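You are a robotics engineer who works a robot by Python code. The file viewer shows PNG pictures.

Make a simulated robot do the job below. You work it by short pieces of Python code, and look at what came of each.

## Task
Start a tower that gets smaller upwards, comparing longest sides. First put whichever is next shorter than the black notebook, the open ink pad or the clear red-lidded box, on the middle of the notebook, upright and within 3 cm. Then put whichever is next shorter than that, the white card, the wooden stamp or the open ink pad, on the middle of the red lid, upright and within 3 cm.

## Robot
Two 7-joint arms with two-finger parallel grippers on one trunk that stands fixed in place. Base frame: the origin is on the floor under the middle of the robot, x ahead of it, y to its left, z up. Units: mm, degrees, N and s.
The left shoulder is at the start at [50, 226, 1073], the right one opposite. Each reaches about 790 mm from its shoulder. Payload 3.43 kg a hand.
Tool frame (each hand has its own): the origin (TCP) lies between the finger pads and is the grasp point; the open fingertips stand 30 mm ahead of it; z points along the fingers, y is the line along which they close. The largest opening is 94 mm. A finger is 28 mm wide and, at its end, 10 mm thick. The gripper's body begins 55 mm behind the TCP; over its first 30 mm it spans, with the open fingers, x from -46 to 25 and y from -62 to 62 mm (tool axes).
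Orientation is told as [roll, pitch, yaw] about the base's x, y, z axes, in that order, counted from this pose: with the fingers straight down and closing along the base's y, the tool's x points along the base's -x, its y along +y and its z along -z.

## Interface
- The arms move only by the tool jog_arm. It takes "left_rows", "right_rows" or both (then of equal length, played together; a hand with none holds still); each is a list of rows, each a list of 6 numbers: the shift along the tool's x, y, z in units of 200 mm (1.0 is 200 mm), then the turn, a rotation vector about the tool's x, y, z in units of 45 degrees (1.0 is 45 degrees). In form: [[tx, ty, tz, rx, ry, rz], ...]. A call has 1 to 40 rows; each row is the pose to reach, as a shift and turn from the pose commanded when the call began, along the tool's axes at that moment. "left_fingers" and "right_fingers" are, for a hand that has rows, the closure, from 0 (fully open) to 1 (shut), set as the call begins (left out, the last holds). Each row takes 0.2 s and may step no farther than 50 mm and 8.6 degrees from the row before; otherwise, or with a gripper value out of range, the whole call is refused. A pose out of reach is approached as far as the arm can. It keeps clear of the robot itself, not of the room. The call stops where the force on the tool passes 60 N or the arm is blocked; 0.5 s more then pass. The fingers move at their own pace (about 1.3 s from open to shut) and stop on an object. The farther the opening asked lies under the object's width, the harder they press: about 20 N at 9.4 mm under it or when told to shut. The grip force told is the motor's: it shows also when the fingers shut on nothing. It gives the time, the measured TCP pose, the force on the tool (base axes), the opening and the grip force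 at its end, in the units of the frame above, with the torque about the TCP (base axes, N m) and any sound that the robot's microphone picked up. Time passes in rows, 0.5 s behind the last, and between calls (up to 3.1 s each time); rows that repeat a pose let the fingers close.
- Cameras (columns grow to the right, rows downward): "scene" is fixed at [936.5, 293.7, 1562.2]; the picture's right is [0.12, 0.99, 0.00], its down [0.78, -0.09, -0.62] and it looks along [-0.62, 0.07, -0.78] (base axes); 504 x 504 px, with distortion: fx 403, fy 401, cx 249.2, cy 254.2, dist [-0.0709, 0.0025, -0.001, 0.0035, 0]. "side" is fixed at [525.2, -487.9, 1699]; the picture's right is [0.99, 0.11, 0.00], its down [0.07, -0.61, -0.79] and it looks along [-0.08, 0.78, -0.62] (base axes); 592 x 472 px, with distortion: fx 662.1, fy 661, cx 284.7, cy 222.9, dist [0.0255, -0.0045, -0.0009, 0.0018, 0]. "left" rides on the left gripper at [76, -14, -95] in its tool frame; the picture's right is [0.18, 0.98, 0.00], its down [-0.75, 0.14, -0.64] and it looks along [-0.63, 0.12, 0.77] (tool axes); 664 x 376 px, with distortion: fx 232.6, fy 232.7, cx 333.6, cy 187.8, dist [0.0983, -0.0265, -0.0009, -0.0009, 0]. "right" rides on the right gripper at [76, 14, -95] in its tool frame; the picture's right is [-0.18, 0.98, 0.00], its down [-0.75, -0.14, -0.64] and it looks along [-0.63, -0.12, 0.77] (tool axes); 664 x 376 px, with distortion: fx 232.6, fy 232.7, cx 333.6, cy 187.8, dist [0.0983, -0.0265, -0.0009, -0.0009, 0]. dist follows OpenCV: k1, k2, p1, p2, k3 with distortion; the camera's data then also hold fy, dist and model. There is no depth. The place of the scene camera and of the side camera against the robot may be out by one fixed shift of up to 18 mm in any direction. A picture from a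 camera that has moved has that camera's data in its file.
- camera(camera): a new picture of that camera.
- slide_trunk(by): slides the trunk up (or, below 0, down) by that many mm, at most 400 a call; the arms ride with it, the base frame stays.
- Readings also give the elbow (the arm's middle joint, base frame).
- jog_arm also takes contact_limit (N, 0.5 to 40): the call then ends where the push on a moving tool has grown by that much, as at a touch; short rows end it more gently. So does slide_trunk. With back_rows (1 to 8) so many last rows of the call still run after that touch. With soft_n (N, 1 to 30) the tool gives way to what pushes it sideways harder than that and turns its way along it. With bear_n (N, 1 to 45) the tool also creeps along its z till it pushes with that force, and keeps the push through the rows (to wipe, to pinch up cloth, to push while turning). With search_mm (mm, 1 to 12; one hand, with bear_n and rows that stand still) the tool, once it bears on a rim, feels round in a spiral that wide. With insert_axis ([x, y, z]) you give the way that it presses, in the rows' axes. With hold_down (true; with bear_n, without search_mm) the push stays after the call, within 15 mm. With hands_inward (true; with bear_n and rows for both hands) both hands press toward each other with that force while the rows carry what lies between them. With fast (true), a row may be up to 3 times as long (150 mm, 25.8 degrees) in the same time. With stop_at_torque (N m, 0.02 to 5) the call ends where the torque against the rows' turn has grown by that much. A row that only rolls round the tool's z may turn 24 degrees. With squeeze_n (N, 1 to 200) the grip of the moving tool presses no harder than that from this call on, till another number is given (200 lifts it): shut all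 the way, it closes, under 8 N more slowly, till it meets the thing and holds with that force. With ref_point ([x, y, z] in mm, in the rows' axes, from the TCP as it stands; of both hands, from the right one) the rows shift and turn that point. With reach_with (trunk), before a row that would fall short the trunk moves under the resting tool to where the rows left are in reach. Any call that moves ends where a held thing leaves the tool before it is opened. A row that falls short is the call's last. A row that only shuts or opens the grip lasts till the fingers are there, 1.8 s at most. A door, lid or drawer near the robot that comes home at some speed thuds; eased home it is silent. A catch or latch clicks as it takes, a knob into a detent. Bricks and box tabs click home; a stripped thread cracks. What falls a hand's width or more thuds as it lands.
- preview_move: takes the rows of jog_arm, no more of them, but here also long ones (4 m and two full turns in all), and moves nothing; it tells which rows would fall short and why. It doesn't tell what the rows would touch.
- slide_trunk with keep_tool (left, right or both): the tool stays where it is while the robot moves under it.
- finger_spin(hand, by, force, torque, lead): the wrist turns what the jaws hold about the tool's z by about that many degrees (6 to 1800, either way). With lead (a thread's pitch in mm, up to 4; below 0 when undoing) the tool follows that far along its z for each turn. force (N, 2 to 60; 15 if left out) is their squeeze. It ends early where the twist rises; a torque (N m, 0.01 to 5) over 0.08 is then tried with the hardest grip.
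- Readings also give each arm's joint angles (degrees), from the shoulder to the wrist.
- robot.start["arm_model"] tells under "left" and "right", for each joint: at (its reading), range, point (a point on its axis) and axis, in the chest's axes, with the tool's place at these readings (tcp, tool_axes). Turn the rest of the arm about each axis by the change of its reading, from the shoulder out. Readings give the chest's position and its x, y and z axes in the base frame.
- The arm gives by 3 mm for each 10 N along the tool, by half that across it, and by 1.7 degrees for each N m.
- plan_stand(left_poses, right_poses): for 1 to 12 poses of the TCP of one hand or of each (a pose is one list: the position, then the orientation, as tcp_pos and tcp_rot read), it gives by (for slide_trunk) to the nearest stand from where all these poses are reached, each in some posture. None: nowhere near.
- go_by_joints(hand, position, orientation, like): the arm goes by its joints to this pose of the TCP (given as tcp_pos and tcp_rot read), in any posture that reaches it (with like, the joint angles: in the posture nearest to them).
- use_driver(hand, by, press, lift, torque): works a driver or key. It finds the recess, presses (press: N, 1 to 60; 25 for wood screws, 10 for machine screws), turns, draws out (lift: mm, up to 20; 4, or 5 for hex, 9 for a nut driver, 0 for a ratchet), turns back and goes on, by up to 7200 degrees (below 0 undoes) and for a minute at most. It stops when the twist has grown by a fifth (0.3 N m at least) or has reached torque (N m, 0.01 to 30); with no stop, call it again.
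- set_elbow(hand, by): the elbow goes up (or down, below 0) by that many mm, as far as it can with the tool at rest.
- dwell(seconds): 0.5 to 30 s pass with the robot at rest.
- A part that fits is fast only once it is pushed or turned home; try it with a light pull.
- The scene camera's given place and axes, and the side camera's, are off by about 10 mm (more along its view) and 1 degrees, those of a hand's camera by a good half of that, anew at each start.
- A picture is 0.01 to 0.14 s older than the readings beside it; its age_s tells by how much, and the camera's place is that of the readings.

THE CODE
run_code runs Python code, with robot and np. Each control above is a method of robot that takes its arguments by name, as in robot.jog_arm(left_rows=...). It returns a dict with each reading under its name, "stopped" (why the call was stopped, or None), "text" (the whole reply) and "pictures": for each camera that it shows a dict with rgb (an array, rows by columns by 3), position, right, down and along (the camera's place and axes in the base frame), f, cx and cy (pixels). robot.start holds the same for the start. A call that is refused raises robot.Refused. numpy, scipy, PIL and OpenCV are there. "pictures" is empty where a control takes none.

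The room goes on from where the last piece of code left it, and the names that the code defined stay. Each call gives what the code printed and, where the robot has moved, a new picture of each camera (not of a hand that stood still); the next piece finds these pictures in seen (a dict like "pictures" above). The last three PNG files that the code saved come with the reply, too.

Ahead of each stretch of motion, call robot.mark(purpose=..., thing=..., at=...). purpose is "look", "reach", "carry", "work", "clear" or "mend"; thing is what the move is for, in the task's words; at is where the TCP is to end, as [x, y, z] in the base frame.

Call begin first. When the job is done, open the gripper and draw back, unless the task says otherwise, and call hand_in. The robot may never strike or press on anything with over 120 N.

Request:
begin()

```text
The code runs in /workdir/runs/start0.
time: 0.0
left_tcp_pos: [301.7, 452.6, 991.9]
left_tcp_rot: [0.1, -0.1, 0.1]
left_contact_force: [0.5, 0.4, 0.4]
left_moment: [0.03, 0.0, 0.02]
left_finger_gap: 94.2
left_gripper_force: 0.1
left_joint angles: [25.8, 116.2, -21.8, 114.8, 113.8, -85.8, 13.3]
left_elbow: [10.5, 500.8, 1193.9]
right_tcp_pos: [346.2, 16.6, 1076.5]
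right_tcp_rot: [0.0, 0.0, 0.0]
right_contact_force: [-0.9, 0.5, 0.1]
right_moment: [0.0, -0.01, -0.02]
right_finger_gap: 93.8
right_gripper_force: 0.1
right_joint angles: [122.1, 13.0, -89.0, 96.6, -58.0, 94.2, -94.9]
right_elbow: [303.8, -274.8, 1234.5]
trunk travel left (down, up): [-100.0, 167.0]
chest position: [-1.0, 1.2, 1071.1]
chest axes: [[1.0, 0.0004, 0.0], [-0.0004, 1.0, 0.0], [0.0, 0.0, 1.0]]
at 0 s; pictures: scene, right, left, side
```

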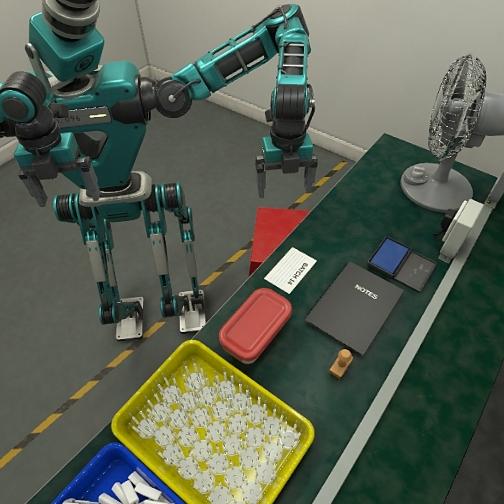

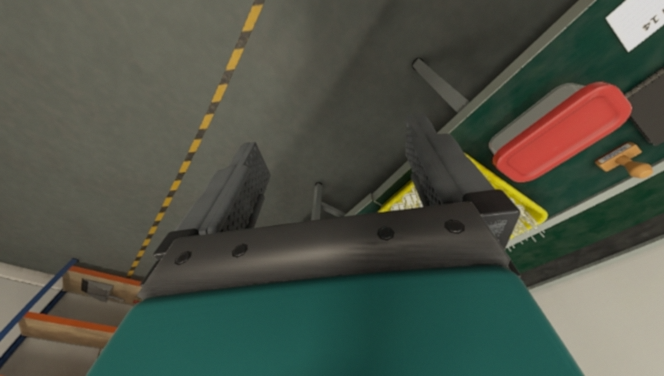

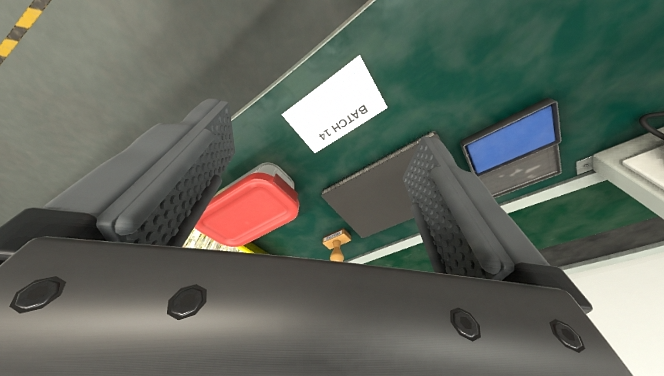

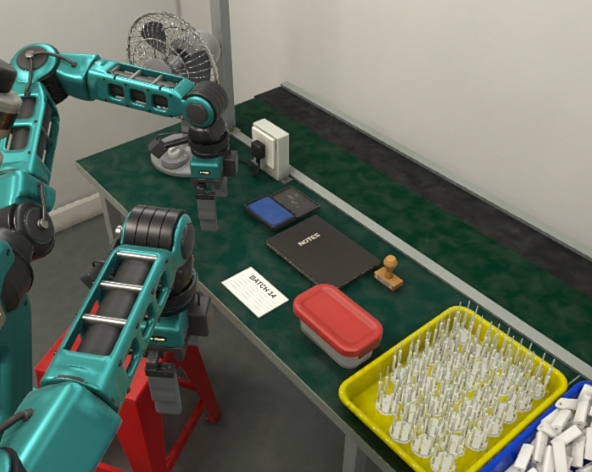

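```python
import numpy as np, cv2, json
from PIL import Image
S=robot.start
print(S.keys())
for k,p in S['pictures'].items():
    print(k,{a:(b if a!='rgb' else b.shape) for a,b in p.items()})
print(S['arm_model'])
print(S['text'])
P0=S['pictures']
for k,p in P0.items():
    Image.fromarray(p['rgb']).save(f'p0_{k}.png')
def crop(p,box,s,name,grid=True):
    im=Image.fromarray(p['rgb']).crop(box)
    im=im.resize((im.width*s,im.height*s),Image.BICUBIC)
    a=np.array(im).copy()
    if grid:
        for x in range((box[0]+9)//10*10,box[2],10):
            X=int((x-box[0]+0.5)*s)
            cv2.line(a,(X,0),(X,8),(255,255,0),1)
            if x%20==0: cv2.putText(a,str(x),(X-12,22),cv2.FONT_HERSHEY_SIMPLEX,0.4,(255,255,0),1)
        for y in range((box[1]+9)//10*10,box[3],10):
            Y=int((y-box[1]+0.5)*s)
            cv2.line(a,(0,Y),(8,Y),(255,255,0),1)
            if y%20==0: cv2.putText(a,str(y),(10,Y+4),cv2.FONT_HERSHEY_SIMPLEX,0.4,(255,255,0),1)
    Image.fromarray(a).save(name)
crop(P0['scene'],(205,220,455,400),5,'a.png')
crop(P0['side'],(205,170,425,380),5,'b.png')
crop(P0['left'],(180,30,580,280),3,'c.png')
```

```text
dict_keys(['stopped', 'text', 'time', 'left_tcp_pos', 'left_tcp_rot', 'left_contact_force', 'left_moment', 'left_finger_gap', 'left_gripper_force', 'left_joint angles', 'left_elbow', 'right_tcp_pos', 'right_tcp_rot', 'right_contact_force', 'right_moment', 'right_finger_gap', 'right_gripper_force', 'right_joint angles', 'right_elbow', 'trunk travel left (down, up)', 'chest position', 'chest axes', 'pictures', 'arm_model'])
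scene {'position': array([ 936.5,  293.7, 1562.2]), 'right': array([0.1162, 0.9932, 0.    ]), 'down': array([ 0.7787, -0.0911, -0.6208]), 'along': array([-0.6166,  0.0722, -0.784 ]), 'f': 403.0, 'cx': 249.2, 'cy': 254.2, 'fy': 401.0, 'dist': array([-0.0709,  0.0025, -0.001 ,  0.0035,  0.    ]), 'model': 'radial', 'age_s': 0.074, 'rgb': (504, 504, 3)}
right {'position': array([ 269.9,   30.5, 1169.2]), 'right': array([1.841e-01, 9.829e-01, 8.000e-04]), 'down': array([ 0.7535, -0.1417,  0.642 ]), 'along': array([ 0.6312, -0.1176, -0.7666]), 'f': 232.6, 'cx': 333.6, 'cy': 187.8, 'fy': 232.7, 'dist': array([ 0.0983, -0.0265, -0.0009, -0.0009,  0.    ]), 'model': 'radial', 'age_s': 0.028, 'rgb': (376, 664, 3)}
left {'position': array([ 225.9,  439.8, 1086.5]), 'right': array([-1.853e-01,  9.827e-01, -8.000e-04]), 'down': array([0.7517, 0.1423, 0.6439]), 'along': array([ 0.633 ,  0.1187, -0.7651]), 'f': 232.6, 'cx': 333.6, 'cy': 187.8, 'fy': 232.7, 'dist': array([ 0.0983, -0.0265, -0.0009, -0.0009,  0.    ]), 'model': 'radial', 'age_s': 0.036, 'rgb': (376, 664, 3)}
side {'position': array([ 525.2, -487.9, 1699. ]), 'right': array([0.9944, 0.1056, 0.    ]), 'down': array([ 0.0651, -0.6127, -0.7877]), 'along': array([-0.0832,  0.7833, -0.6161]), 'f': 662.1, 'cx': 284.7, 'cy': 222.9, 'fy': 661.0, 'dist': array([ 0.0255, -0.0045, -0.0009,  0.0018,  0.    ]), 'model': 'radial', 'age_s': 0.124, 'rgb': (472, 592, 3)}
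{'left': {'at': [25.76, 116.2, -21.78, 114.85, 113.84, -85.76, 13.34], 'range': [[-66.0, 170.0], [-23.0, 147.0], [-147.0, 147.0], [2.0, 144.0], [-164.0, 164.0], [-115.0, 115.0], [-172.0, 172.0]], 'point': [[50.0, 161.2, 0.0], [50.0, 225.6, 0.0], [32.5, 307.4, 36.2], [11.3, 501.5, 122.9], [107.4, 497.7, 124.1], [301.5, 452.0, 109.5], [301.6, 452.0, 54.5]], 'axis': [[0.0, -1.0, 0.0], [0.9006, 0.0, 0.4346], [0.1919, -0.8973, -0.3976], [0.0281, 0.4099, -0.9117], [-0.9708, 0.2284, 0.0728], [-0.2291, -0.9734, -0.0013], [-0.0014, -0.001, 1.0]], 'slides': [False, False, False, False, False, False, False], 'tcp': [301.8, 452.2, -80.5], 'tool_axes': [[-1.0, -0.0017, -0.0014], [-0.0017, 1.0, 0.001], [0.0014, 0.001, -1.0]]}, 'right': {'at': [122.07, 12.98, -89.01, 96.59, -57.96, 94.19, -94.89], 'range': [[-66.0, 170.0], [-23.0, 147.0], [-147.0, 147.0], [2.0, 144.0], [-164.0, 164.0], [-115.0, 115.0], [-172.0, 172.0]], 'point': [[50.0, -161.2, 0.0], [50.0, -225.6, 0.0], [125.3, -246.1, 47.1], [304.5, -274.4, 159.8], [329.3, -183.1, 177.4], [346.4, 15.5, 192.1], [346.4, 15.6, 137.1]], 'axis': [[0.0, -1.0, 0.0], [0.5309, 0.0, -0.8474], [0.8258, -0.2246, 0.5173], [-0.5341, -0.0169, 0.8452], [0.0852, 0.9936, 0.0736], [-0.9963, 0.0854, -0.0002], [0.0002, 0.0005, -1.0]], 'slides': [False, False, False, False, False, False, False], 'tcp': [346.4, 15.6, 2.1], 'tool_axes': [[-1.0, 0.0001, -0.0002], [0.0001, 1.0, 0.0005], [0.0002, 0.0005, -1.0]]}}
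time: 0.0
left_tcp_pos: [301.7, 452.6, 991.9]
left_tcp_rot: [0.1, -0.1, 0.1]
left_contact_force: [0.5, 0.4, 0.4]
left_moment: [0.03, 0.0, 0.02]
left_finger_gap: 94.2
left_gripper_force: 0.1
left_joint angles: [25.8, 116.2, -21.8, 114.8, 113.8, -85.8, 13.3]
left_elbow: [10.5, 500.8, 1193.9]
right_tcp_pos: [346.2, 16.6, 1076.5]
right_tcp_rot: [0.0, 0.0, 0.0]
right_contact_force: [-0.9, 0.5, 0.1]
right_moment: [0.0, -0.01, -0.02]
right_finger_gap: 93.8
right_gripper_force: 0.1
right_joint angles: [122.1, 13.0, -89.0, 96.6, -58.0, 94.2, -94.9]
right_elbow: [303.8, -274.8, 1234.5]
trunk travel left (down, up): [-100.0, 167.0]
chest position: [-1.0, 1.2, 1071.1]
chest axes: [[1.0, 0.0004, 0.0], [-0.0004, 1.0, 0.0], [0.0, 0.0, 1.0]]
at 0 s; pictures: a.png, b.png, c.png
```

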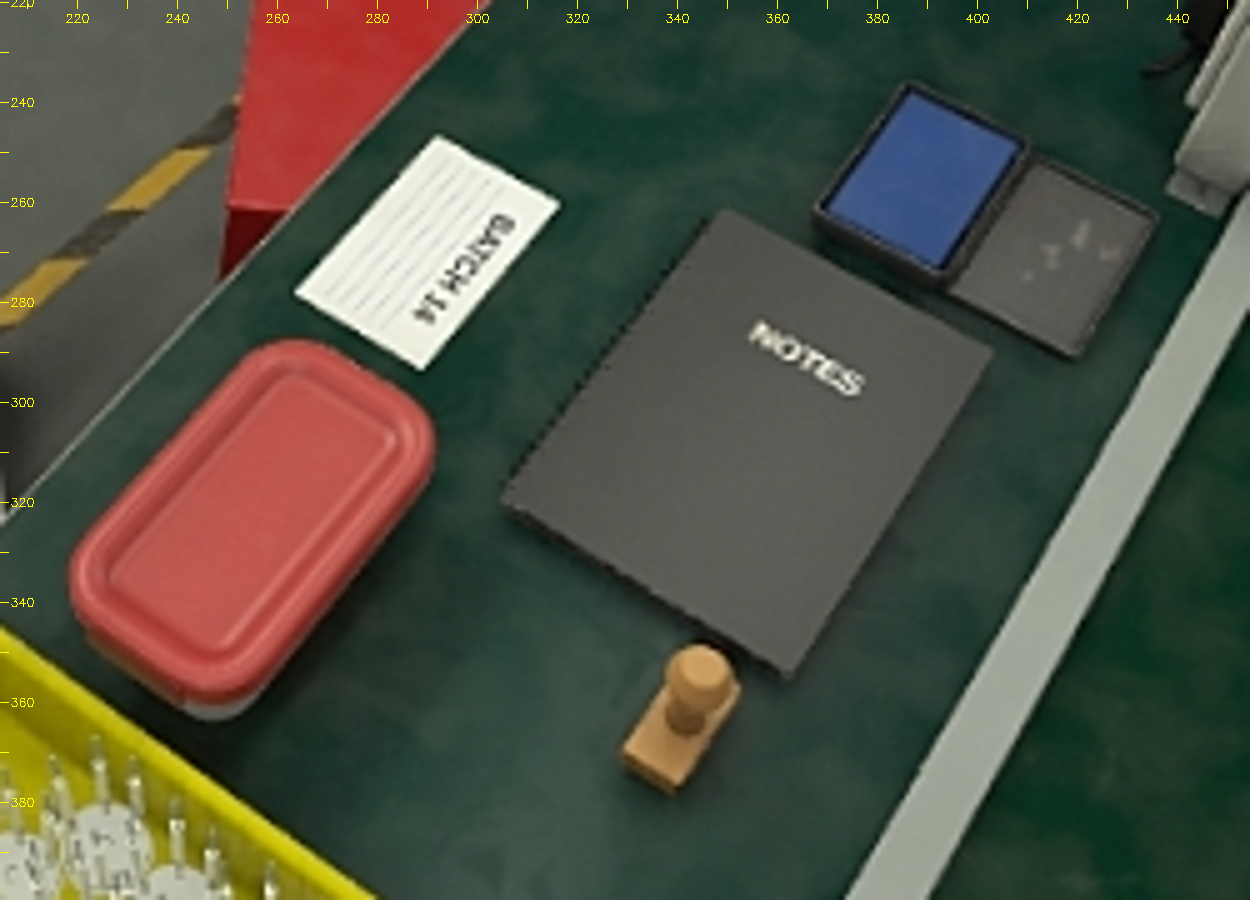

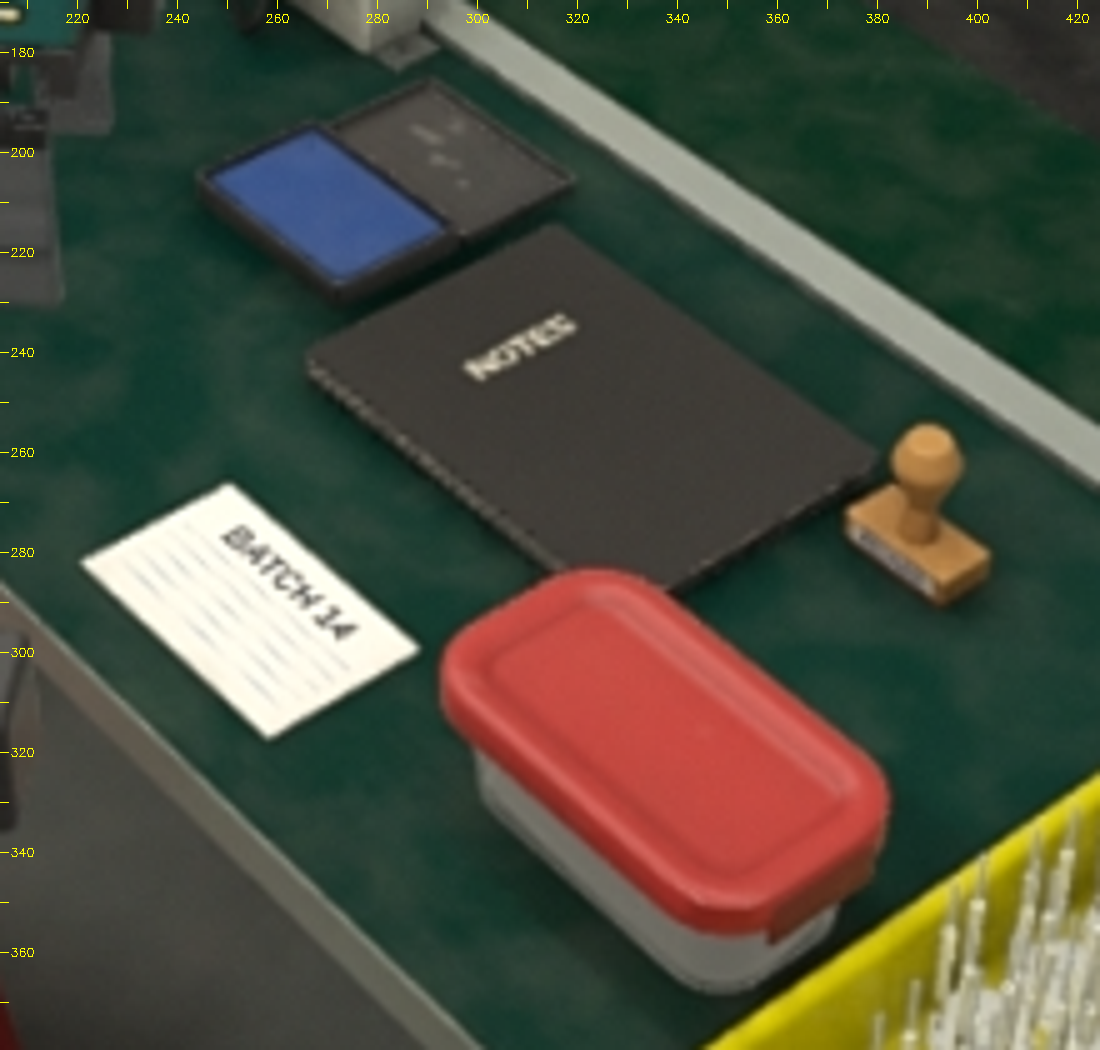

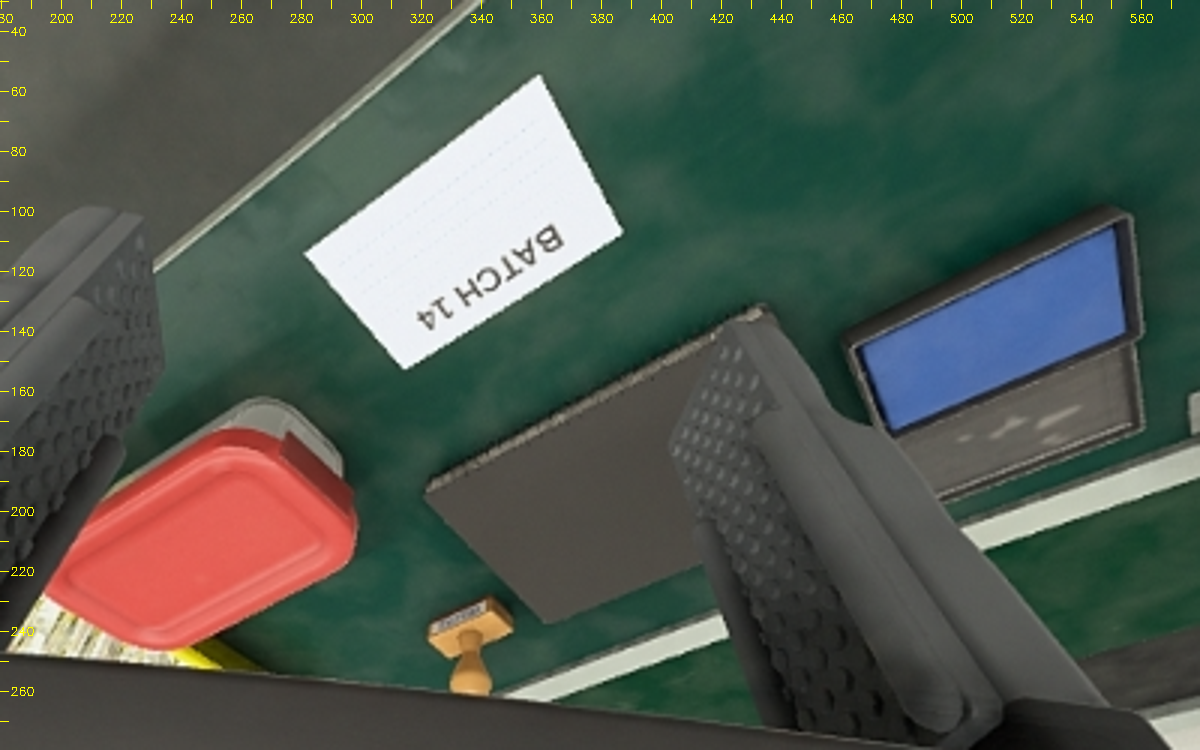

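```python
from scipy.spatial.transform import Rotation as Rot
from scipy.optimize import least_squares
def Kof(p): return np.array([[p['f'],0,p['cx']],[0,p.get('fy',p['f']),p['cy']],[0,0,1.]])
def Rof(p):
    R=np.array([p['right'],p['down'],p['along']],float)
    u,_,vt=np.linalg.svd(R); return u@vt
def ray(p,uv):
    n=cv2.undistortPointsIter(np.array([[uv]],float),Kof(p),np.array(p['dist'],float),None,None,(3,100,1e-10))[0,0]
    d=Rof(p).T@np.array([n[0],n[1],1.]); return np.array(p['position'],float),d/np.linalg.norm(d)
def proj(p,X):
    X=np.atleast_2d(np.array(X,float))
    Xc=(X-p['position'])@Rof(p).T
    uv,_=cv2.projectPoints(Xc,np.zeros(3),np.zeros(3),Kof(p),np.array(p['dist'],float))
    return uv[:,0,:]
def onz(p,uv,z):
    o,d=ray(p,uv); return o+d*(z-o[2])/d[2]
def tri(obs):
    A=np.zeros((3,3));b=np.zeros(3);rs=[]
    for p,uv in obs:
        o,d=ray(p,uv);M=np.eye(3)-np.outer(d,d);A+=M;b+=M@o;rs.append((M,o))
    X=np.linalg.solve(A,b)
    return X,[round(float(np.linalg.norm(M@(X-o))),1) for M,o in rs]
def ca(X,Y): return (X/5+205-.5,Y/5+220-.5)
def cb(X,Y): return (X/5+205-.5,Y/5+170-.5)
def cc(X,Y): return (X/3+180-.5,Y/3+30-.5)
pts={
'card1':dict(scene=ca(438,135),side=cb(79,562),left=cc(540,74)),
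'card2':dict(scene=ca(562,204),side=cb(229,482),left=cc(624,233)),
'card3':dict(scene=ca(423,371),side=cb(421,649),left=cc(405,370)),
'card4':dict(scene=ca(294,292),side=cb(269,741),left=cc(304,254)),
'nb1':dict(scene=ca(722,208),side=cb(305,355),left=cc(770,315)),
'nb2':dict(scene=ca(995,349),side=cb(556,223)),
'nb3':dict(scene=ca(790,675),side=cb(880,459),left=cc(549,624)),
'nb4':dict(scene=ca(501,498),left=cc(426,492)),
'ip1':dict(scene=ca(908,82),side=cb(196,176),left=cc(1131,215)),
'ip2':dict(scene=ca(1030,143),side=cb(316,120),left=cc(1142,335)),
'ip3':dict(scene=ca(945,278),side=cb(462,231)),
'ip4':dict(scene=ca(812,209),side=cb(338,289),left=cc(848,347)),
'ip5':dict(scene=ca(1160,215),side=cb(431,77),left=cc(1143,429)),
'ip6':dict(scene=ca(1076,357),side=cb(577,178)),
}
np.set_printoptions(precision=1,suppress=True,linewidth=150)
T={}
for k,o in pts.items():
    X,r=tri([(P0[c],uv) for c,uv in o.items()]);T[k]=X
    print(k,X,r)
for a,b in [('card1','card2'),('card2','card3'),('card3','card4'),('card4','card1'),('nb1','nb2'),('nb2','nb3'),('nb3','nb4'),('nb4','nb1'),('ip1','ip2'),('ip1','ip4'),('ip1','ip5'),('ip4','ip6'),('ip5','ip6')]:
    print(a,b,round(np.linalg.norm(T[a]-T[b]),1))
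crop(P0['right'],(470,0,664,230),5,'a.png')
crop(P0['left'],(440,80,580,220),8,'b.png')
crop(P0['scene'],(355,225,445,300),12,'c.png')
```

```text
card1 [287.2 484.  760.8] [6.0, 6.9, 5.4]
card2 [341.1 538.3 761.8] [5.7, 7.0, 4.8]
card3 [432.5 448.7 761.9] [3.7, 5.9, 4.8]
card4 [378.8 393.9 761.1] [4.0, 5.4, 5.3]
nb1 [362.7 614.7 772.9] [6.1, 5.8, 4.4]
nb2 [470.1 708.1 787.6] [2.0, 2.0]
nb3 [612.5 573.8 774. ] [3.2, 3.9, 2.6]
nb4 [509.3 469.6 765.1] [0.7, 0.7]
ip1 [295.2 733.  778.3] [7.7, 6.4, 6.3]
ip2 [344.  781.8 778.7] [7.5, 7.7, 6.7]
ip3 [428.  698.5 787.1] [1.8, 1.8]
ip4 [371.4 657.7 776.5] [6.2, 6.3, 4.8]
ip5 [393.9 832.8 772.8] [6.2, 7.4, 5.8]
ip6 [477.5 745.8 785.5] [2.3, 2.3]
card1 card2 76.5
card2 card3 127.9
card3 card4 76.7
card4 card1 128.6
nb1 nb2 143.1
nb2 nb3 196.2
nb3 nb4 147.0
nb4 nb1 206.4
ip1 ip2 69.0
ip1 ip4 107.2
ip1 ip5 140.5
ip4 ip6 138.2
ip5 ip6 121.3
at 0 s; pictures: a.png, b.png, c.png
```

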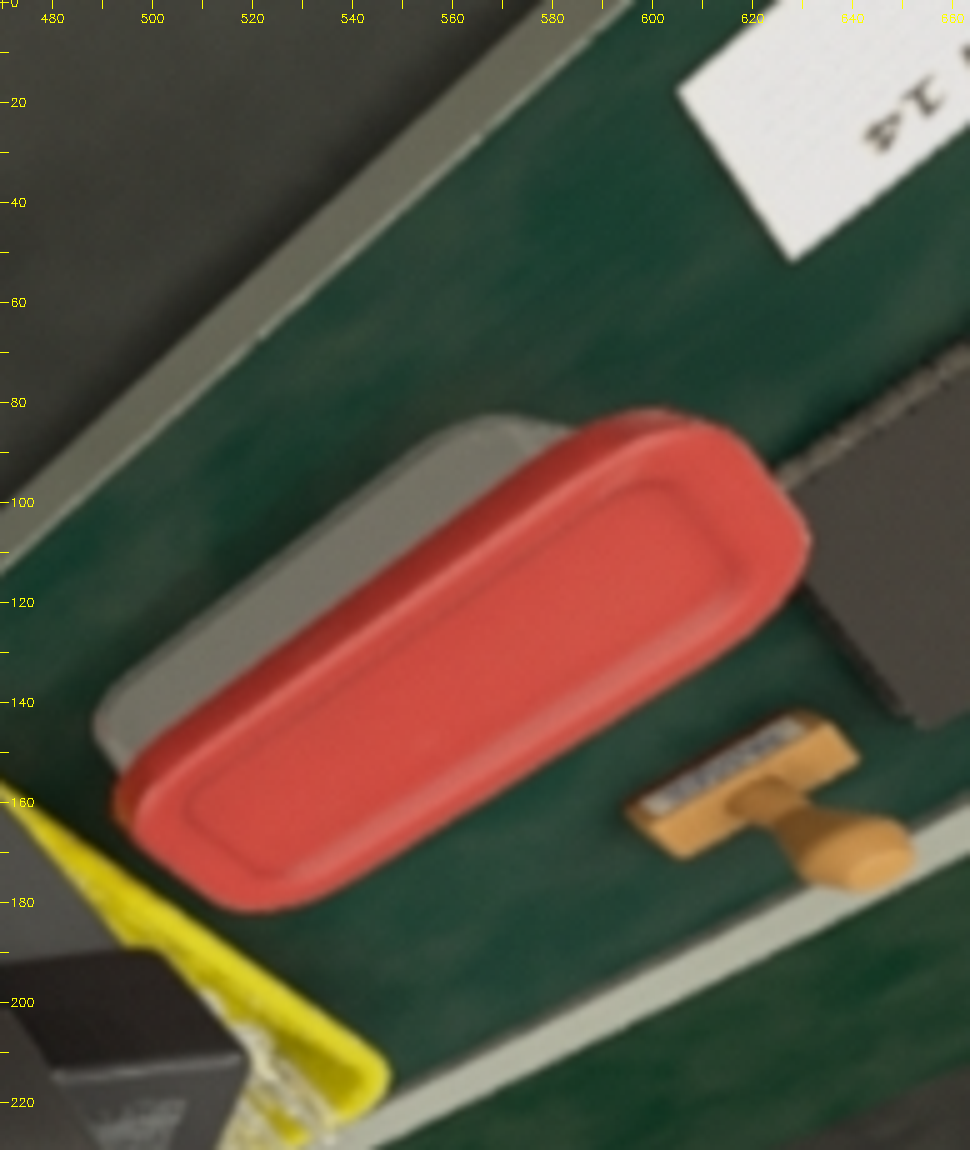

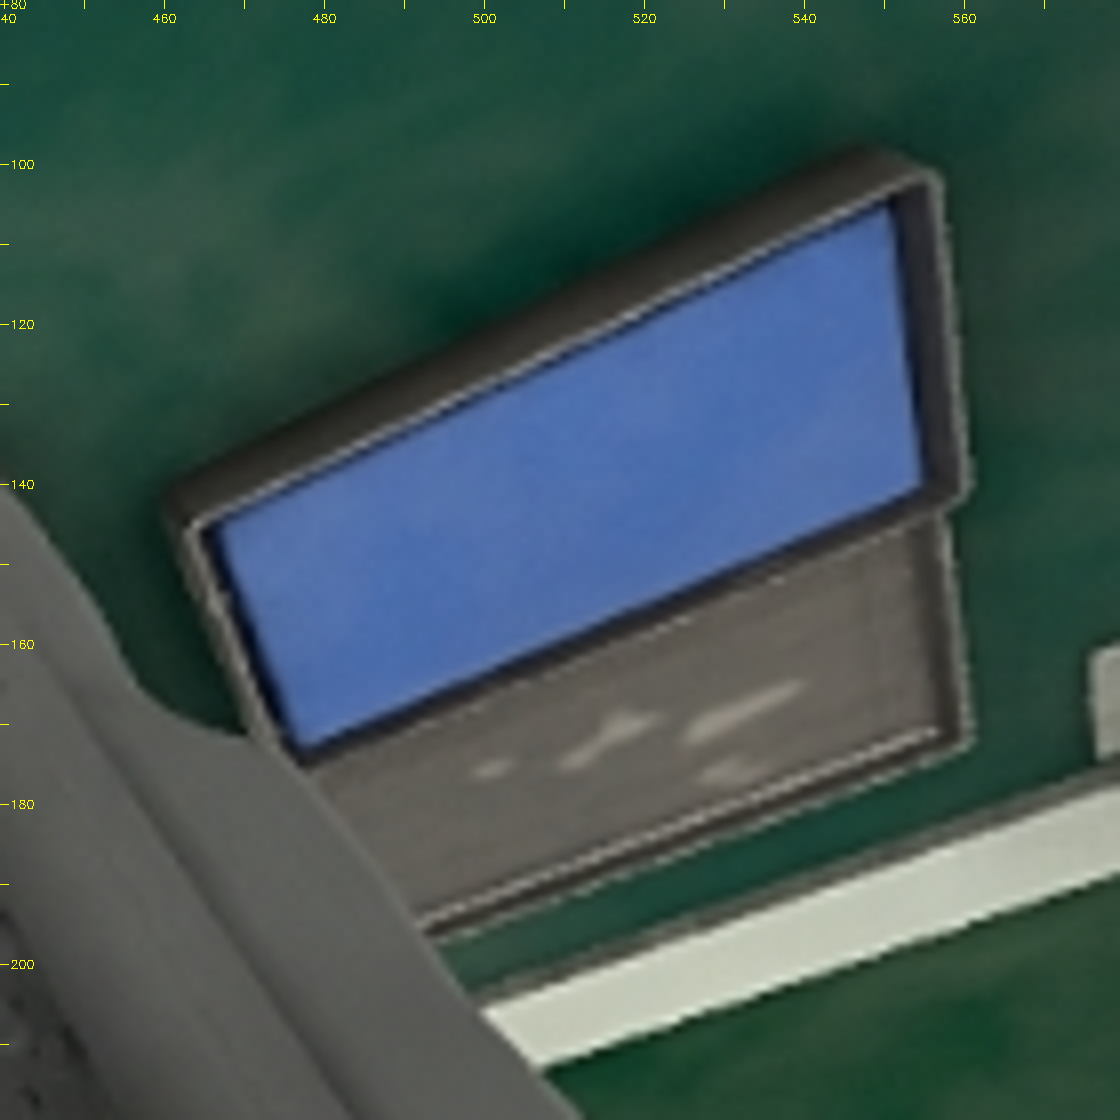

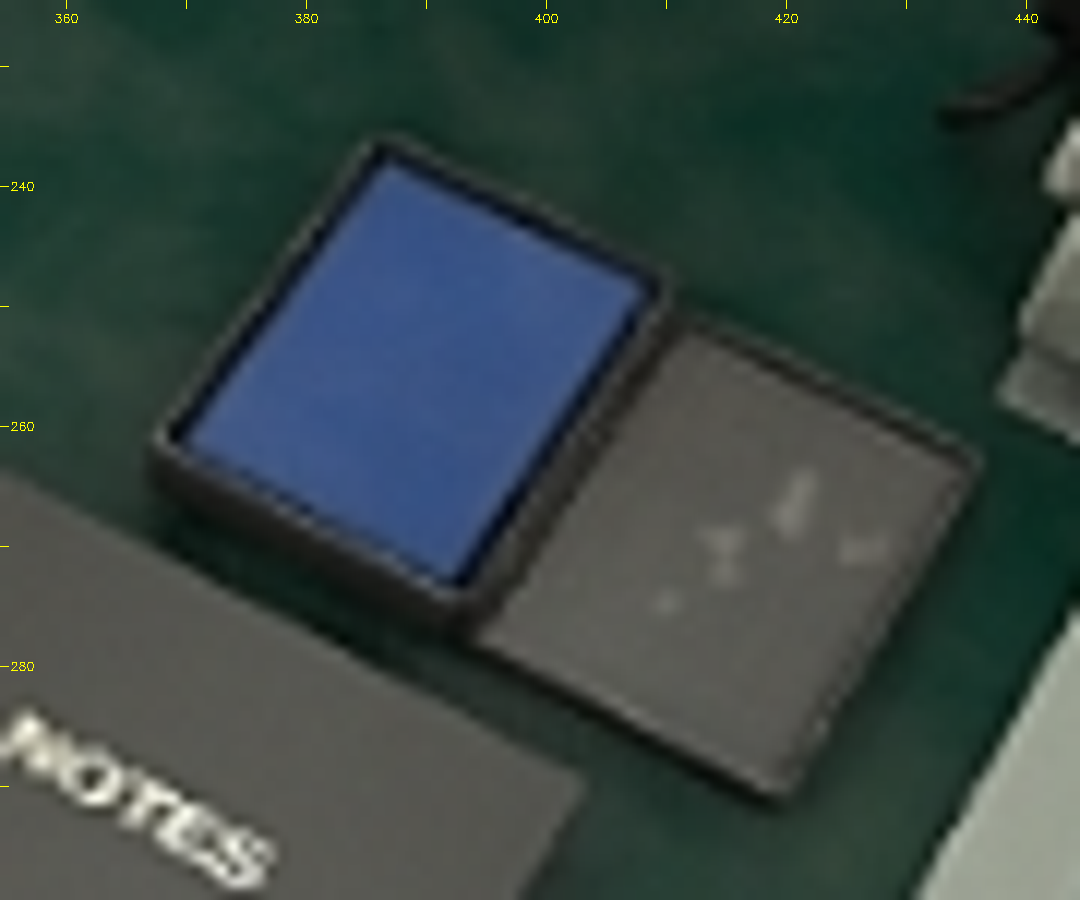

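```python
def avgpic(cam,n=6):
    ps=[robot.camera(camera=cam)['pictures'][cam] for i in range(n)]
    p=dict(ps[-1]); p['rgb']=np.clip(np.mean([q['rgb'].astype(float) for q in ps],0)+.5,0,255).astype(np.uint8)
    return p
A0={c:avgpic(c) for c in ['scene','side','left','right']}
for c in A0: print(c,A0[c]['position'],A0[c]['along'])
def gam(p,g=0.6):
    q=dict(p); q['rgb']=(255*(p['rgb']/255.)**g).astype(np.uint8); return q
crop(gam(A0['side']),(235,175,330,240),12,'a.png')
crop(gam(A0['side']),(285,275,395,375),10,'b.png')
crop(gam(A0['left']),(180,150,310,255),9,'c.png')
```

```text
scene [ 936.5  293.7 1562.2] [-0.6  0.1 -0.8]
side [ 525.2 -487.9 1699. ] [-0.1  0.8 -0.6]
left [ 225.9  439.8 1086.5] [ 0.6  0.1 -0.8]
right [ 269.9   30.5 1169.2] [ 0.6 -0.1 -0.8]
at 0 s; pictures: a.png, b.png, c.png
```

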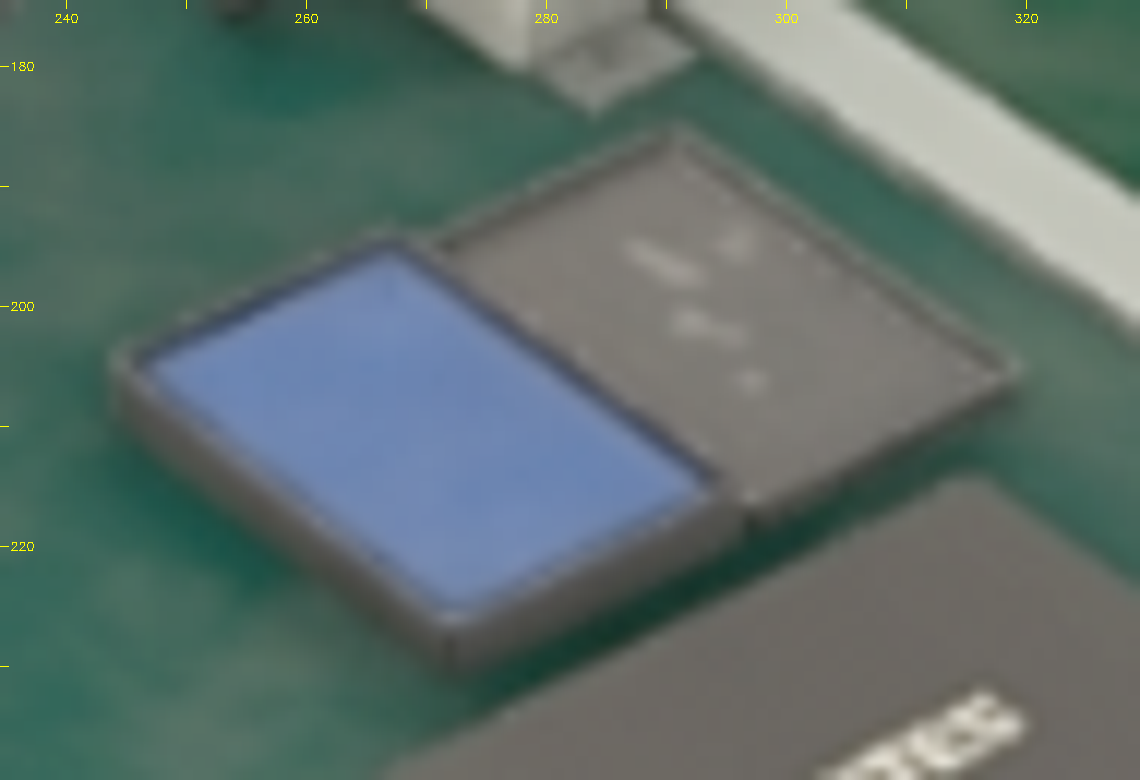

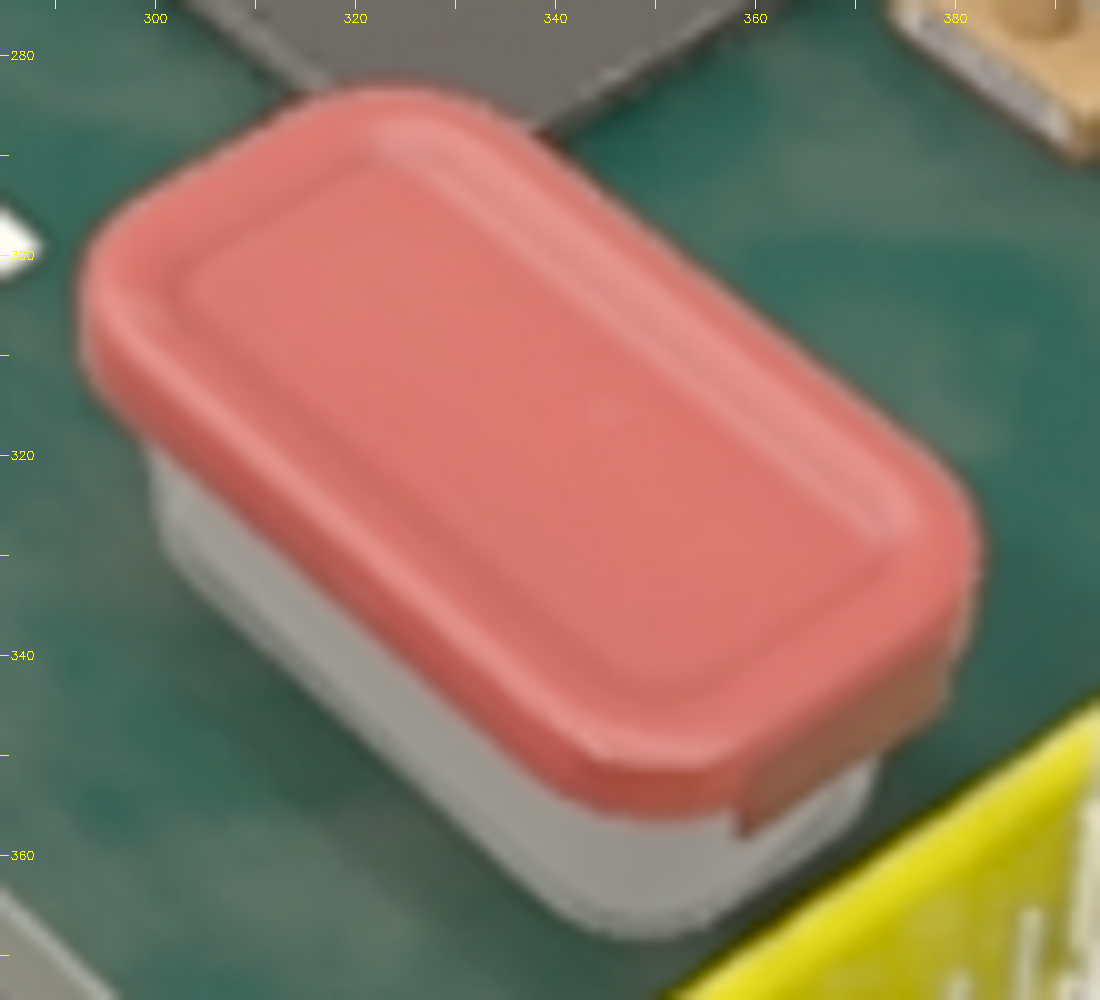

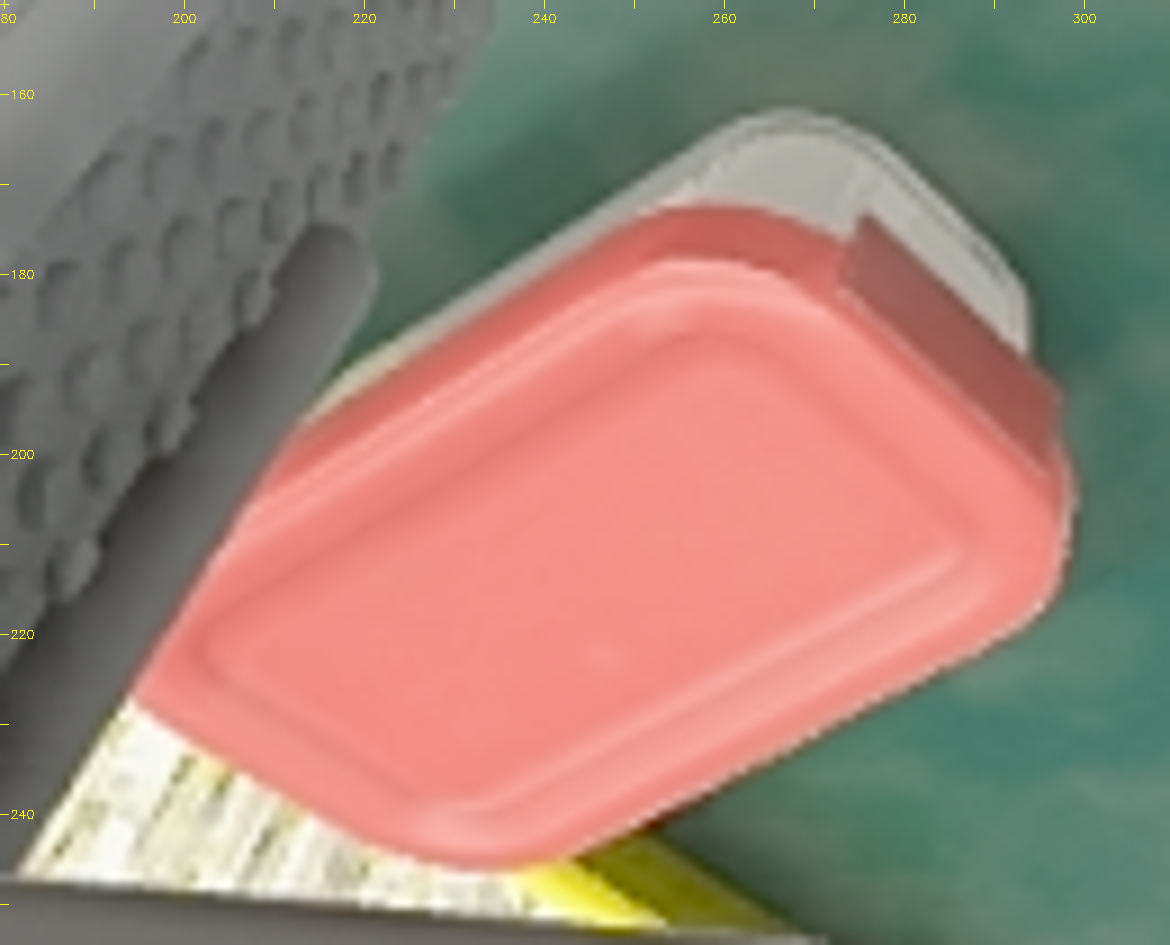

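```python
def toolR(rpy):
    return Rot.from_euler('xyz',rpy,degrees=True).as_matrix()@np.diag([-1.,1,-1])
def overlay(p,box,s,name,pts3=None,lines=None,g=0.6):
    crop(gam(p,g),box,s,name)
    a=np.array(Image.open(name)).copy()
    f=lambda uv:(int(round((uv[0]-box[0]+.5)*s)),int(round((uv[1]-box[1]+.5)*s)))
    if pts3 is not None:
        for uv in proj(p,pts3): cv2.circle(a,f(uv),3,(255,0,0),-1)
    if lines is not None:
        for L in lines:
            L=np.array(L,float)
            LL=np.concatenate([np.linspace(L[i],L[i+1],6) for i in range(len(L)-1)])
            cv2.polylines(a,[np.array([f(u) for u in proj(p,LL)],np.int32)],False,(0,255,255),1,cv2.LINE_AA)
    Image.fromarray(a).save(name)
def tips(pos,rot,gap):
    R=toolR(rot); out=[]
    for sy in (-1,1):
        for sx in (-1,1):
            for t in (0,10):
                out.append(np.array(pos)+R@np.array([14*sx,sy*(gap/2+t),30]))
    return np.array(out)
tl=tips(S['left_tcp_pos'],S['left_tcp_rot'],94); tr=tips(S['right_tcp_pos'],S['right_tcp_rot'],94)
overlay(A0['scene'],(245,130,330,210),12,'a.png',np.r_[tl,tr])
overlay(A0['scene'],(10,140,115,220),10,'b.png',np.r_[tl,tr])
overlay(A0['side'],(130,140,250,430),4,'c.png',np.r_[tl,tr])
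```

```text
at 0 s; pictures: a.png, b.png, c.png
```

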